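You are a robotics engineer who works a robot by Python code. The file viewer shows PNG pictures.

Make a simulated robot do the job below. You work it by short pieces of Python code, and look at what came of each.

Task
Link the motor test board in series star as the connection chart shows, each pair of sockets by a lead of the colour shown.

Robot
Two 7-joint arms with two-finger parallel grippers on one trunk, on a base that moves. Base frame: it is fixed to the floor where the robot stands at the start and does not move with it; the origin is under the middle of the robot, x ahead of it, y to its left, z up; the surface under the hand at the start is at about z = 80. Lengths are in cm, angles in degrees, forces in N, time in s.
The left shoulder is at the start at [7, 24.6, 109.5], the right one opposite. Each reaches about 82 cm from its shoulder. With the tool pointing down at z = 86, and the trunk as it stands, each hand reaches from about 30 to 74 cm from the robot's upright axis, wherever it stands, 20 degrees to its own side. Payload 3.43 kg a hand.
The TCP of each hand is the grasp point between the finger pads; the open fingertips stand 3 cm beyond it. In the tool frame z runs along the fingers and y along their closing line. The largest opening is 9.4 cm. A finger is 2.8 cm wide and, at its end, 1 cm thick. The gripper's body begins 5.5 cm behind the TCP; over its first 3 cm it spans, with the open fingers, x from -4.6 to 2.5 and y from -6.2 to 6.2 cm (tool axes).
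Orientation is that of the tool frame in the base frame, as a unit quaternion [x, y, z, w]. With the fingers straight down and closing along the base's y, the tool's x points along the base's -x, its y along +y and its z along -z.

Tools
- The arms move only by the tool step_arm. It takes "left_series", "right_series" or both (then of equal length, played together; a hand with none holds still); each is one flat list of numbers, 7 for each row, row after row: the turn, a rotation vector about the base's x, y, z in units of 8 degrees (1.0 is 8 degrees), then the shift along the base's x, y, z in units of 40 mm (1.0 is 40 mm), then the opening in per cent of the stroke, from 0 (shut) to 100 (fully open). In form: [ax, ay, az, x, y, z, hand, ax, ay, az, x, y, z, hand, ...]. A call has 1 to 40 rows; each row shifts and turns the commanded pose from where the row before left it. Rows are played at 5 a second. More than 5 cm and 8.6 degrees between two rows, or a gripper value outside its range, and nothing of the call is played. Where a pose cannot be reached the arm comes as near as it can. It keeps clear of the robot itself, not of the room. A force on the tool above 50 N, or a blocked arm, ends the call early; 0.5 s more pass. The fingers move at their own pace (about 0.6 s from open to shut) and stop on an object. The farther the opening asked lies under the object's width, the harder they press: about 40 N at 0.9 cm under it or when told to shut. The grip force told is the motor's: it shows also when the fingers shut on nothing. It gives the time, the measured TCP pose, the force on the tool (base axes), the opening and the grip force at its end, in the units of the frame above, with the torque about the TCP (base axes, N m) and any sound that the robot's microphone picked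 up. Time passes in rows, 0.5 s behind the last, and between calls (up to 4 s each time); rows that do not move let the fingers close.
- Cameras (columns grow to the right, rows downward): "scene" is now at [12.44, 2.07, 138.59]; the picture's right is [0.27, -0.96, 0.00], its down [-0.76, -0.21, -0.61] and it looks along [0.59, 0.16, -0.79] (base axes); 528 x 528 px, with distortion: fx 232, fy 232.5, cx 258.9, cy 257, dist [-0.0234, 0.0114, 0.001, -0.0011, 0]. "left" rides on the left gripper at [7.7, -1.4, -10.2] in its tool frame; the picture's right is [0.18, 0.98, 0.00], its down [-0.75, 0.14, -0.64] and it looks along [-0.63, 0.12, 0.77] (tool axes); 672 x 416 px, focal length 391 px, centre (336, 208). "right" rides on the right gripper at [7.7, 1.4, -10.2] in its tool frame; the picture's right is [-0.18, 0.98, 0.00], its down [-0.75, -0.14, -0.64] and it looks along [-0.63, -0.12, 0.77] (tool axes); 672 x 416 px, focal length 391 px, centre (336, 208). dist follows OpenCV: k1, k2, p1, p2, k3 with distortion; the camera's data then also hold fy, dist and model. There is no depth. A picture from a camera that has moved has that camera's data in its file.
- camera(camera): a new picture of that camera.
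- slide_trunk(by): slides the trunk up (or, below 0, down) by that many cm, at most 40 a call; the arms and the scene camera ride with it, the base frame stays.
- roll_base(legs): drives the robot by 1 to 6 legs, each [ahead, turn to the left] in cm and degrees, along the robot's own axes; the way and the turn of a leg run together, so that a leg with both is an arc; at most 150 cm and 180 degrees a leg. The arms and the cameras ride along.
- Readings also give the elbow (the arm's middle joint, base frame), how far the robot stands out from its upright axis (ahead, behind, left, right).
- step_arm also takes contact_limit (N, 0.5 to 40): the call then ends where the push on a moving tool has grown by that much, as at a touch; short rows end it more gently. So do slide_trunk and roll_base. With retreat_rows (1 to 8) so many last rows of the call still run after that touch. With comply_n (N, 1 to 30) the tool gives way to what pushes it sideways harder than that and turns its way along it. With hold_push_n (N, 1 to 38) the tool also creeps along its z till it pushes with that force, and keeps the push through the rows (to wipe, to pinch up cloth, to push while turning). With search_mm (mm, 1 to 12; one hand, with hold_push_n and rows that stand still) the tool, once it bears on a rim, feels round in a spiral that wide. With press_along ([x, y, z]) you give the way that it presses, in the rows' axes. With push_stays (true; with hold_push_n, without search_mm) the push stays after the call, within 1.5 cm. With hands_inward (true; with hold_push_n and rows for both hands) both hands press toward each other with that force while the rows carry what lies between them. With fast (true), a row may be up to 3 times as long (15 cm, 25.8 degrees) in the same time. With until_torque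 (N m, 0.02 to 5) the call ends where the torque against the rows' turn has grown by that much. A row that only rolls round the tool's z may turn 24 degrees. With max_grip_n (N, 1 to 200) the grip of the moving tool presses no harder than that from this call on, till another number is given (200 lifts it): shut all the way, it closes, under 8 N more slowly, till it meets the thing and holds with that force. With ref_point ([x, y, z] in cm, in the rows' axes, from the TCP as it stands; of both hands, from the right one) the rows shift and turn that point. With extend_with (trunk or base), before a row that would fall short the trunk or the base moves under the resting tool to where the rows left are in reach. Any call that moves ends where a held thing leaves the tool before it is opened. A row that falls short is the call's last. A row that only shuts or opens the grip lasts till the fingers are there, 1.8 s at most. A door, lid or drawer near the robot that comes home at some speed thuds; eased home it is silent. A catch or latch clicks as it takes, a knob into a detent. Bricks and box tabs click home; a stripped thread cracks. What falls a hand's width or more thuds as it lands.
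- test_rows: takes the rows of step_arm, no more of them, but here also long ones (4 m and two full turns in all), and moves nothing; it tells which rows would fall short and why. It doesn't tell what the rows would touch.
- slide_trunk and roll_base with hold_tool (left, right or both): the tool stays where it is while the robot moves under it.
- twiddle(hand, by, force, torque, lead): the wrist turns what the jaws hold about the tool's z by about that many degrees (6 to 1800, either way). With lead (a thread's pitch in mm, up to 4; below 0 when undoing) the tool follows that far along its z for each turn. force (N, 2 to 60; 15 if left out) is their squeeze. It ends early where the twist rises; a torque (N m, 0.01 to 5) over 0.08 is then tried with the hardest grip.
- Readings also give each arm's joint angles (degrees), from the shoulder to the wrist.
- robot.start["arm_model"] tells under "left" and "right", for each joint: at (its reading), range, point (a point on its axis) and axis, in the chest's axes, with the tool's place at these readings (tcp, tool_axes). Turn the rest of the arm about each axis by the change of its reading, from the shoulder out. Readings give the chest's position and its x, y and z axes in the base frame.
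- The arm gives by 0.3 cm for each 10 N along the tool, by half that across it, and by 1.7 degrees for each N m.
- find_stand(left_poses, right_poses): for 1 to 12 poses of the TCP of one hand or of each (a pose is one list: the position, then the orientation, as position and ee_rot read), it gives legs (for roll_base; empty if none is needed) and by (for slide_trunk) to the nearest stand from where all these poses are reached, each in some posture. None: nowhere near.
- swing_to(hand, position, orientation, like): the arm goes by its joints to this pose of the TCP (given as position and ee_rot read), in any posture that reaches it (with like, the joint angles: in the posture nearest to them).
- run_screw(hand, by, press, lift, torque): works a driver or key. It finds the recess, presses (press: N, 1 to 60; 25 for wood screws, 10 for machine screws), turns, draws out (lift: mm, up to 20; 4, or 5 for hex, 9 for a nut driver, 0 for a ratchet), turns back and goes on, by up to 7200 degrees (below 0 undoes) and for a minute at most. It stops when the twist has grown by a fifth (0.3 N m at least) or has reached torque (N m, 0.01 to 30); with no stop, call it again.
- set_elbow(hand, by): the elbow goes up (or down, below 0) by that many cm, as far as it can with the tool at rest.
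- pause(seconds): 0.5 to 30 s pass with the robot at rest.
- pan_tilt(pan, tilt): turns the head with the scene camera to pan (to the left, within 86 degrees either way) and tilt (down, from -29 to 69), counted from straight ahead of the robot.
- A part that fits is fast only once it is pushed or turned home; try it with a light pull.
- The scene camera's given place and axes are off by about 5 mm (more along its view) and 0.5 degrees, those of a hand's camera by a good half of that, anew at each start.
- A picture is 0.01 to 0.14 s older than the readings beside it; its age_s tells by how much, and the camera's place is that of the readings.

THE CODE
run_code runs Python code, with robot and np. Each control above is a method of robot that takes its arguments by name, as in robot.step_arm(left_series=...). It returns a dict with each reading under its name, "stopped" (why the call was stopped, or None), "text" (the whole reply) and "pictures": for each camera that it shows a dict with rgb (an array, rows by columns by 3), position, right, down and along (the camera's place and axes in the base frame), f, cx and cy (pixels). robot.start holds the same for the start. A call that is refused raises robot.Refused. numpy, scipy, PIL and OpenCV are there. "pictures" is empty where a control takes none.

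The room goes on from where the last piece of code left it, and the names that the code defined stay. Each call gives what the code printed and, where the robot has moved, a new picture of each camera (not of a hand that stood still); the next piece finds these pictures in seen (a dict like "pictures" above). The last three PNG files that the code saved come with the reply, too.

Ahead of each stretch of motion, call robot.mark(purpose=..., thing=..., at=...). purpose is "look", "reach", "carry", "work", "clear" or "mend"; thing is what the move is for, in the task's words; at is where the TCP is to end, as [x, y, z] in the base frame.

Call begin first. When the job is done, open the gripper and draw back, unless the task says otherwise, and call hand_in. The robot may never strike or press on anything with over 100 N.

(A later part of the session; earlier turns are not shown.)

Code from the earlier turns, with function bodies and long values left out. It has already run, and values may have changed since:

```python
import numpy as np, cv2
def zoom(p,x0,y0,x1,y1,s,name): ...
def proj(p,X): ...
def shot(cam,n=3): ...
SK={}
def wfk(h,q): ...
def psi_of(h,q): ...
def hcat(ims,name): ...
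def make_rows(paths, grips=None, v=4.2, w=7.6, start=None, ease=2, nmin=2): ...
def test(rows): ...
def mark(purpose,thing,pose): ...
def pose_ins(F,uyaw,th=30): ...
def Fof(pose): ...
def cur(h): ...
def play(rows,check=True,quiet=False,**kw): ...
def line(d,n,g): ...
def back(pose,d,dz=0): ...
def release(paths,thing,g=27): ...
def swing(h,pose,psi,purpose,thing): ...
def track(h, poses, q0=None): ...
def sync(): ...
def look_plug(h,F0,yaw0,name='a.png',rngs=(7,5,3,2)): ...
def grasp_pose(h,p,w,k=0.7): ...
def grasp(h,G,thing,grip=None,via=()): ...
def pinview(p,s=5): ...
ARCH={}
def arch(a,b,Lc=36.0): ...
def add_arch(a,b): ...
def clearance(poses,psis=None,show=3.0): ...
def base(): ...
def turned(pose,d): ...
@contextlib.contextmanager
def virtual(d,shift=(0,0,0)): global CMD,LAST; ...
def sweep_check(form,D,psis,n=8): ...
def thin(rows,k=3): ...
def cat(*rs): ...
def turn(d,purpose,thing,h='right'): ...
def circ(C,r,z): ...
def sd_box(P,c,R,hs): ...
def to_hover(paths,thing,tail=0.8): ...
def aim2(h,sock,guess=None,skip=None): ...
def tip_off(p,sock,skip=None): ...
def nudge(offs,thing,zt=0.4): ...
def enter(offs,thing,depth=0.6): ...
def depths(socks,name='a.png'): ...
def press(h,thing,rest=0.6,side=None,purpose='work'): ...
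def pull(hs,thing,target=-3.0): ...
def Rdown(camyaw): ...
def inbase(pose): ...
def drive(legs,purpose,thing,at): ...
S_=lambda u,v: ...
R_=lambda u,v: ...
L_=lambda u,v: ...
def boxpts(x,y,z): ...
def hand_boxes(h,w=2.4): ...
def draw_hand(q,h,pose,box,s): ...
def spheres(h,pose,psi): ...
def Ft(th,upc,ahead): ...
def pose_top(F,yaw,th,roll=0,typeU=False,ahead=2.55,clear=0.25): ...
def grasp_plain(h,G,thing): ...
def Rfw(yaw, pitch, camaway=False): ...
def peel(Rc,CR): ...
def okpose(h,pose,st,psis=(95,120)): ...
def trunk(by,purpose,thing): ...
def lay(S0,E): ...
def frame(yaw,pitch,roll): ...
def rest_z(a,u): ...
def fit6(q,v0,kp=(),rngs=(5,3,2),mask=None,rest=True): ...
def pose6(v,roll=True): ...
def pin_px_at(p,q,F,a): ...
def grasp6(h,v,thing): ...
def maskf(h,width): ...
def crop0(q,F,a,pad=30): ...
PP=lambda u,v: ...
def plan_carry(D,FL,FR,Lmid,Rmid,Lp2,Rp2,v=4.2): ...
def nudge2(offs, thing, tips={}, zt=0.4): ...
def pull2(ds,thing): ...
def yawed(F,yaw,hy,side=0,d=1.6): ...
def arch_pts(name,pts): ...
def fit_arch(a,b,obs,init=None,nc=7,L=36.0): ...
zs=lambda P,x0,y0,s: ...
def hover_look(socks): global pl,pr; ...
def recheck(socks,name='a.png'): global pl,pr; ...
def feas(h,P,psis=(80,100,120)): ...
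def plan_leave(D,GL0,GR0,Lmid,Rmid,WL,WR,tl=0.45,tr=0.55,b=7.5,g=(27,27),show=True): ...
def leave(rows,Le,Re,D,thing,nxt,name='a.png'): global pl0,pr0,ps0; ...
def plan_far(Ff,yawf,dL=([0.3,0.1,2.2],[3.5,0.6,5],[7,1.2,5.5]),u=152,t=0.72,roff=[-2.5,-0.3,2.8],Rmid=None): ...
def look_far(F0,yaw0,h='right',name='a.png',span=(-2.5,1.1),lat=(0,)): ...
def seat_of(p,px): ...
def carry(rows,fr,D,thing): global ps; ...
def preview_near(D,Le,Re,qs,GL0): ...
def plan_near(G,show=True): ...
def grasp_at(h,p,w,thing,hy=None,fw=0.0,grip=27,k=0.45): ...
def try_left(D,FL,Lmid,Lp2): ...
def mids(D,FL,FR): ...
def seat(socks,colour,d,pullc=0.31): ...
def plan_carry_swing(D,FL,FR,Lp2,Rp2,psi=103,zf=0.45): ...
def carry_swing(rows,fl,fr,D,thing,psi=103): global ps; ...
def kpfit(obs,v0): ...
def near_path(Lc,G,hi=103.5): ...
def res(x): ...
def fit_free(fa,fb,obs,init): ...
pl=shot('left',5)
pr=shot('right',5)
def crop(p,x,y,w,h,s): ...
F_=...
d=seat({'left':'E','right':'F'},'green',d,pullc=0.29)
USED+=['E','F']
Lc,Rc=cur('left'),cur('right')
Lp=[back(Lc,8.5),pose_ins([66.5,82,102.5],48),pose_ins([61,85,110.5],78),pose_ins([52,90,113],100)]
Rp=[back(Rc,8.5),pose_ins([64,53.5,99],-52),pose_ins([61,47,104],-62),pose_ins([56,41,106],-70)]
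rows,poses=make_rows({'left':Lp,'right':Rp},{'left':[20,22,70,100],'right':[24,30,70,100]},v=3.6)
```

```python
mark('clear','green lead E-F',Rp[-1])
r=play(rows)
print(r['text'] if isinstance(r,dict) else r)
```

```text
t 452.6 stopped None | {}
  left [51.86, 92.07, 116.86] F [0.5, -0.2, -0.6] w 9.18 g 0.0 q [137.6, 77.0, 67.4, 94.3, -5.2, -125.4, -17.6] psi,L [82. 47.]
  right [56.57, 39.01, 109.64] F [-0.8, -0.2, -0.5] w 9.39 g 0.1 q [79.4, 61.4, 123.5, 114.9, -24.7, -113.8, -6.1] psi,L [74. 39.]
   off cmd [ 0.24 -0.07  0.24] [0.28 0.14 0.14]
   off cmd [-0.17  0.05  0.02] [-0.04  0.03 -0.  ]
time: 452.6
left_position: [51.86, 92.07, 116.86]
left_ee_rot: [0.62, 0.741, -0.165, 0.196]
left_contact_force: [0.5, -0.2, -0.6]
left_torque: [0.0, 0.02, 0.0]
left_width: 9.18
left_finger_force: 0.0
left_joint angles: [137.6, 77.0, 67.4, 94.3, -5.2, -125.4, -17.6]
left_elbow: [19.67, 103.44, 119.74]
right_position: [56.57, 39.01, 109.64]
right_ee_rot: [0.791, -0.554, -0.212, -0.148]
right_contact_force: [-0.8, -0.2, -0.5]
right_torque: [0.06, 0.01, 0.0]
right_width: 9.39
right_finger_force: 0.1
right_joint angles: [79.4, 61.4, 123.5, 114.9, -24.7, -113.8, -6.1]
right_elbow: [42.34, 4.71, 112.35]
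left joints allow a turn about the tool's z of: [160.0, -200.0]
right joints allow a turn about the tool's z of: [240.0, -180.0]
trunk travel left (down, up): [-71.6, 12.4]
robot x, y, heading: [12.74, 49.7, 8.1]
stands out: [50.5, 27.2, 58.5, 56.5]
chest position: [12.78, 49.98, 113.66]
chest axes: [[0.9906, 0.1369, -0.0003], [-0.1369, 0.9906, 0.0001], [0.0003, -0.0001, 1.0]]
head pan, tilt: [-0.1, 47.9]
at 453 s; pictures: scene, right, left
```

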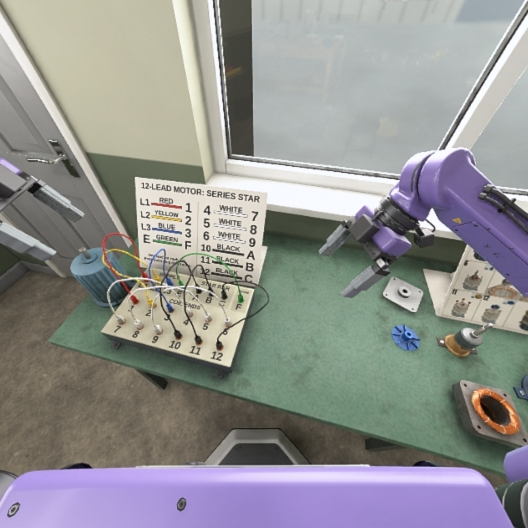

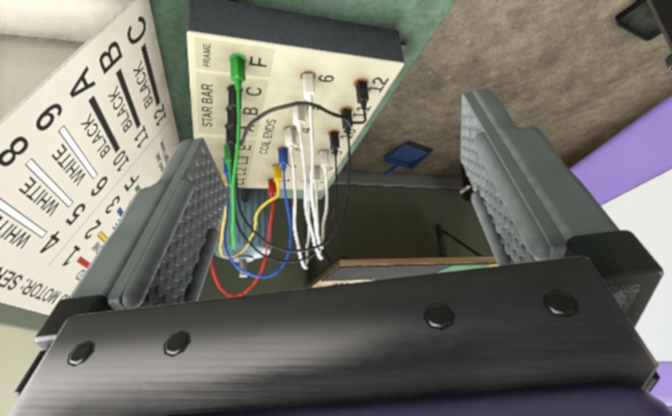

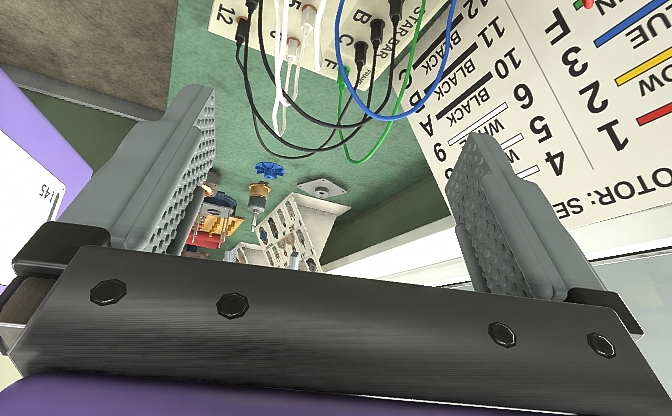

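```python
import inspect
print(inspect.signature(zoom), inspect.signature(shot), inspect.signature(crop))
ps=shot('scene'); pr=shot('right'); pl=shot('left')
zoom(ps,90,225,280,380,6,'a.png')
zoom(pr,180,20,410,300,4,'b.png')
zoom(pl,200,0,480,175,4,'c.png')
print(SK)
```

```text
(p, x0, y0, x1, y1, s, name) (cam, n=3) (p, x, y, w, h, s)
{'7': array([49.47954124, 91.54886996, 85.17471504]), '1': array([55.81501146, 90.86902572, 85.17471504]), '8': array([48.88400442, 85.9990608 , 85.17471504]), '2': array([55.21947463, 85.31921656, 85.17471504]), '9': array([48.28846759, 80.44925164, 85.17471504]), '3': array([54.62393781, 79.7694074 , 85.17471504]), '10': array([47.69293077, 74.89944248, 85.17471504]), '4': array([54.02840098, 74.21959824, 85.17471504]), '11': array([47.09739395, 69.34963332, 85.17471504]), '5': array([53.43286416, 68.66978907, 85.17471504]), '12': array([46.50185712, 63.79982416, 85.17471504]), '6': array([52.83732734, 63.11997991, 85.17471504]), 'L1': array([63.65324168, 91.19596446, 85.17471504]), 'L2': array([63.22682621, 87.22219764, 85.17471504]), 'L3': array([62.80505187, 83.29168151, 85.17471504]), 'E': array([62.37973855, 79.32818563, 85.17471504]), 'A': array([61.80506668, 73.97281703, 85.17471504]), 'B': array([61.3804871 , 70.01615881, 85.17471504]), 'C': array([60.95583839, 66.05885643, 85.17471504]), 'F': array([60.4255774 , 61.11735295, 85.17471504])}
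at 453 s; pictures: a.png, b.png, c.png
```

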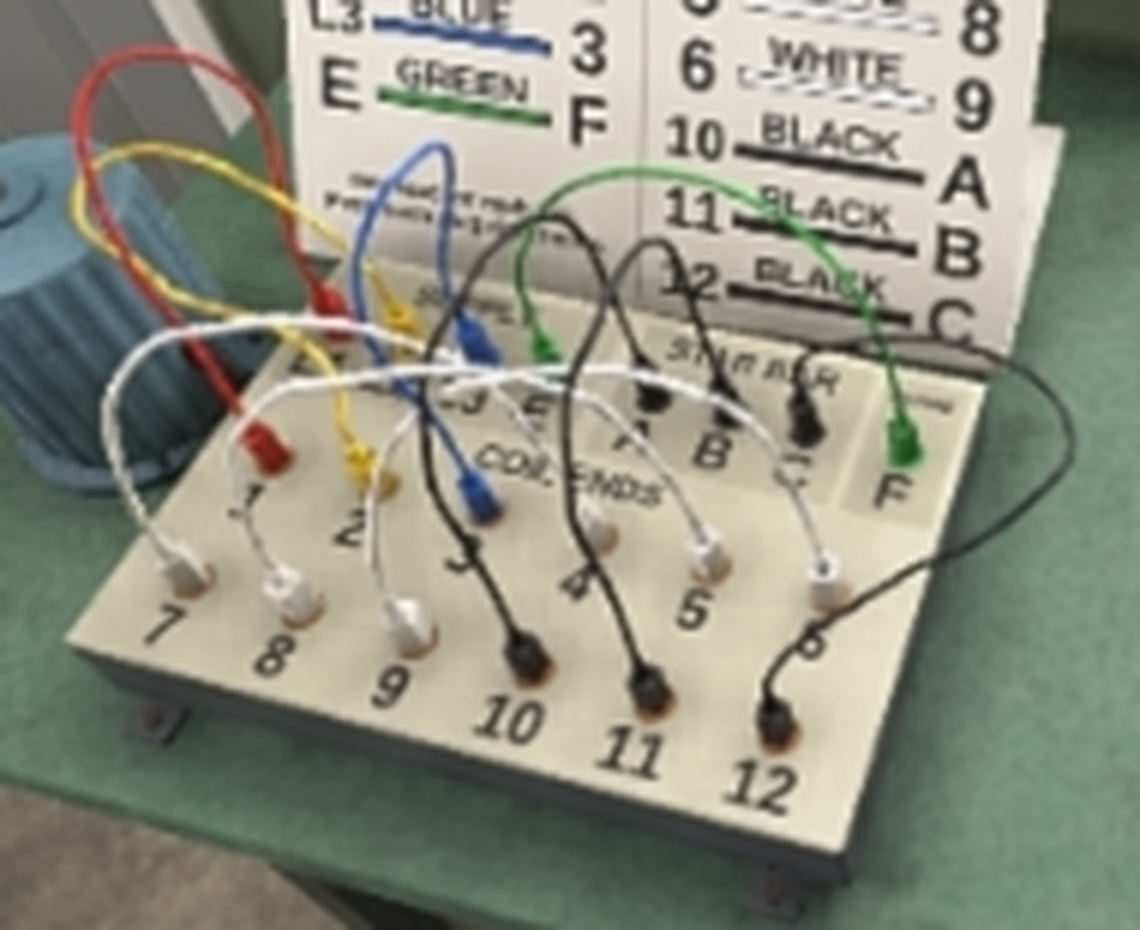

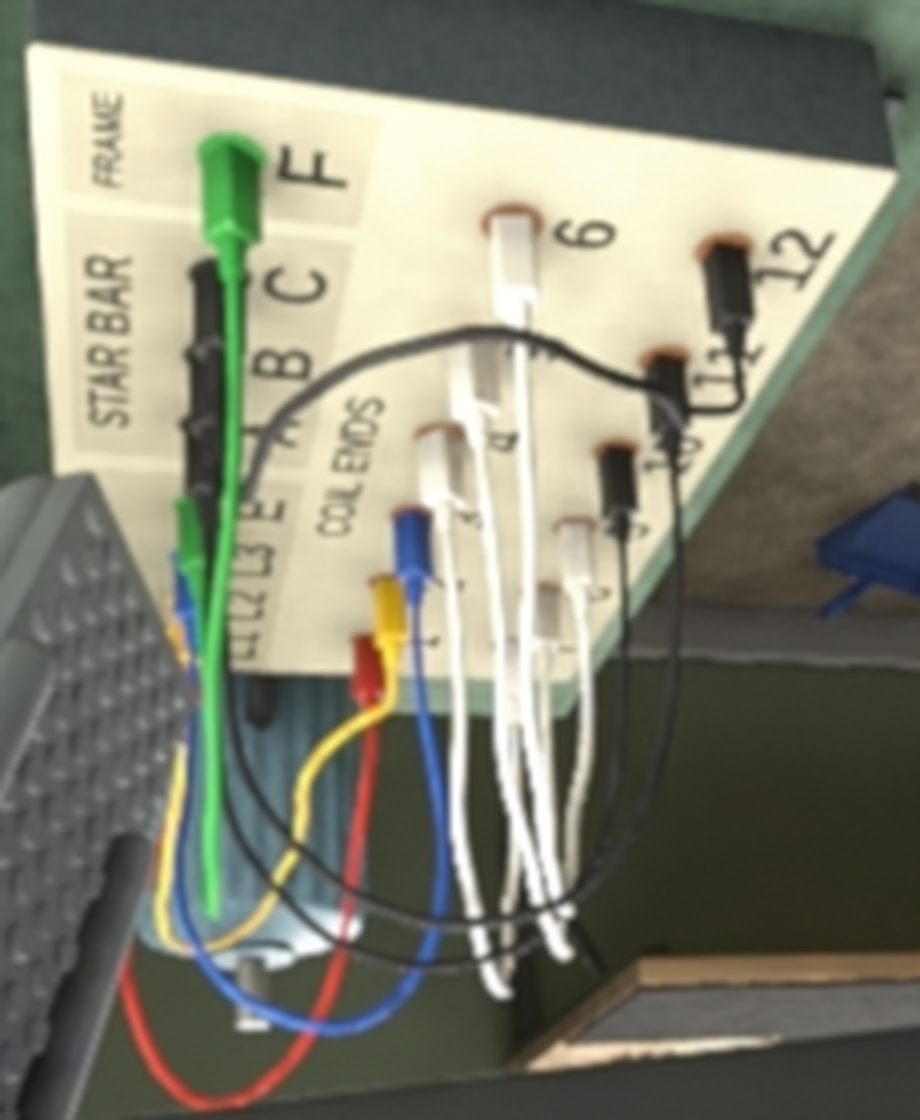

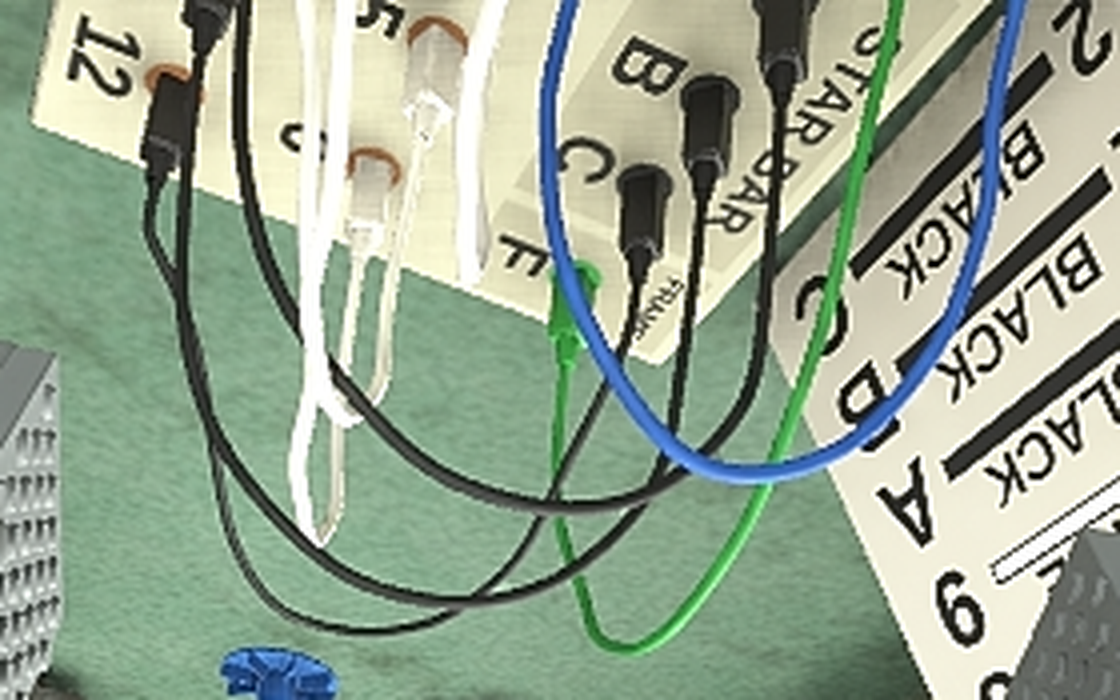

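```python
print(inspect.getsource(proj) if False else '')
pr=shot('right',8); ps=shot('scene',8)
zoom(pr,255,115,345,210,11,'a.png')
zoom(ps,120,258,200,322,13,'b.png')
zoom(ps,130,172,275,285,8,'c.png')
for k in ['1','2','3','4','5','6','L1','L2','L3','E','F']:
    out=[]
    for h in [0,2.0,2.5,3.0]:
        try:
            out.append(np.round(np.ravel(proj(pr,SK[k]+np.array([0,0,h]))),1).tolist())
        except Exception as e:
            out.append(str(e))
    print(k,out)
```

```text
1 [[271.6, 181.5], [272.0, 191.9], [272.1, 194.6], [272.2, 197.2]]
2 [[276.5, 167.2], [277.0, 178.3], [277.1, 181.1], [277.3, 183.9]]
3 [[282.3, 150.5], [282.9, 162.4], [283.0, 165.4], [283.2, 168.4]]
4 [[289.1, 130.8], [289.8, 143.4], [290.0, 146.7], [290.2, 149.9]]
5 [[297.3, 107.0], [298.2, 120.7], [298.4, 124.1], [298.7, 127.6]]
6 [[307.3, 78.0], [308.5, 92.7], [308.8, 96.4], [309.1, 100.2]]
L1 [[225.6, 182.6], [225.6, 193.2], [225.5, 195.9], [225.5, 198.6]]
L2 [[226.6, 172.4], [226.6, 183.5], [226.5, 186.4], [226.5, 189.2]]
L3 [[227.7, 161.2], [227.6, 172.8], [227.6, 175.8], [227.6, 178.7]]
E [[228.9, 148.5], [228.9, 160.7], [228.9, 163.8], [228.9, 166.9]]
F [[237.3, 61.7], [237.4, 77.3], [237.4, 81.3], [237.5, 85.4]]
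at 453 s; pictures: a.png, b.png, c.png
```

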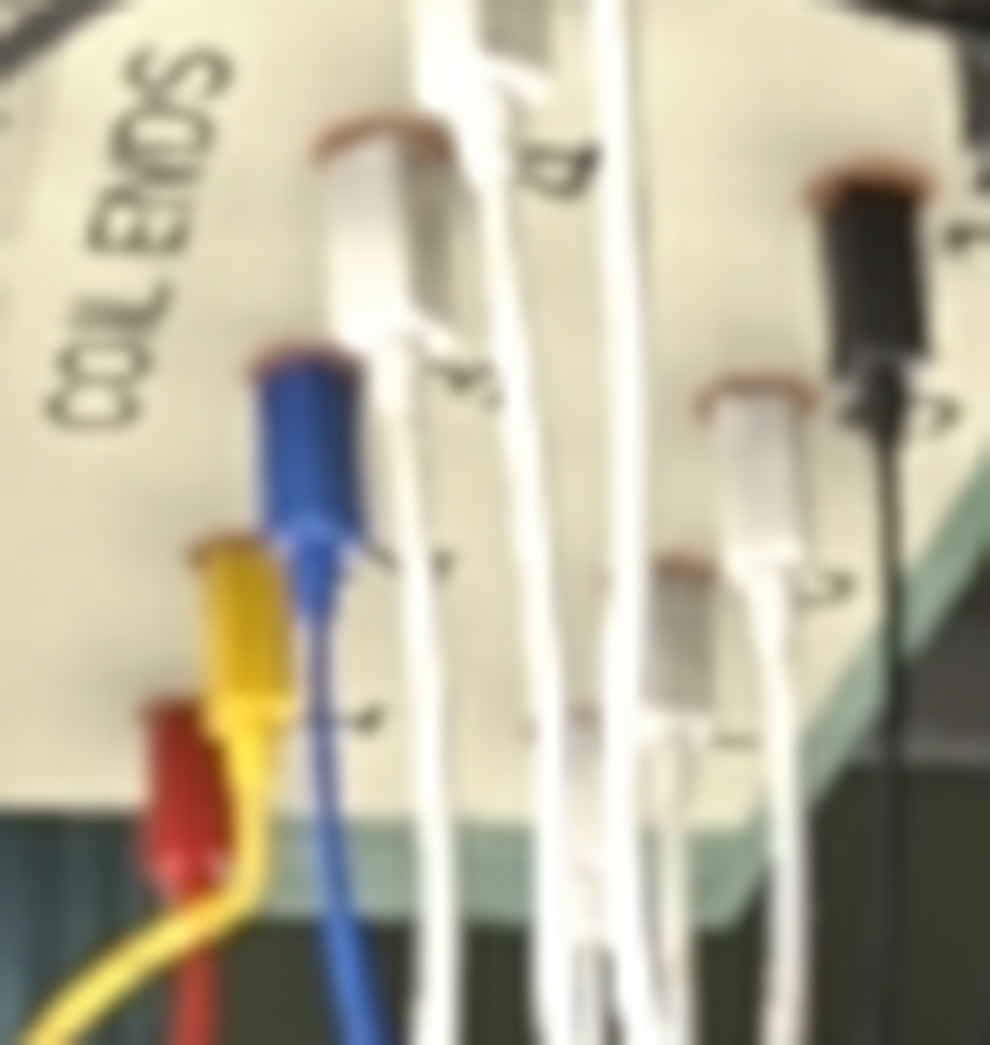

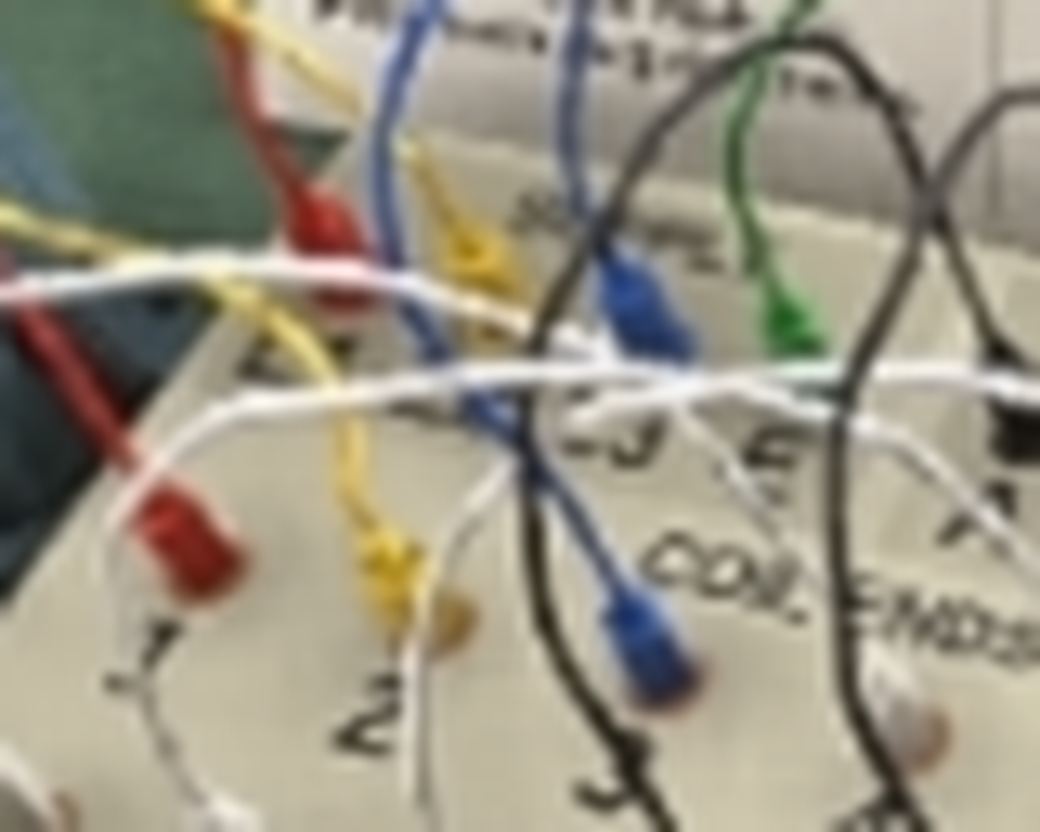

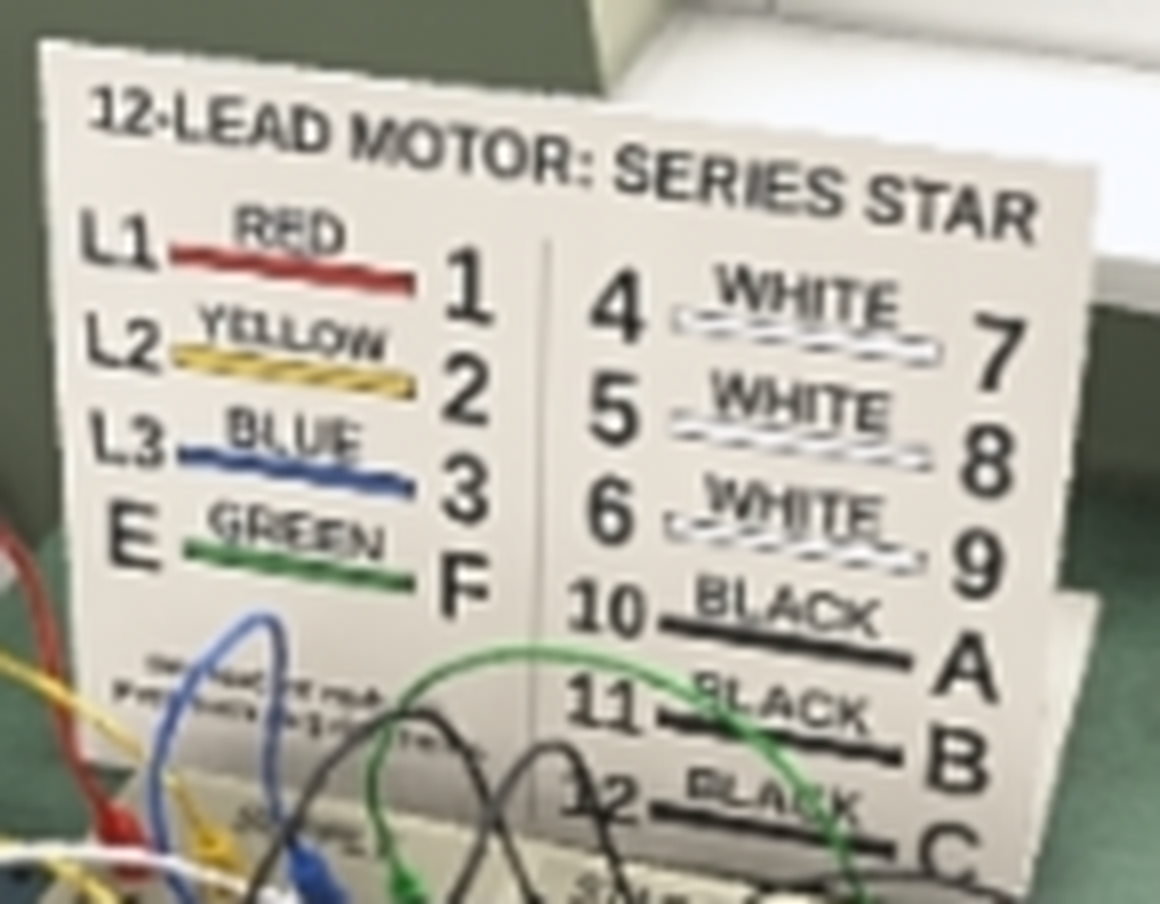

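Request:
hand_in()

```text
Handed in.
```

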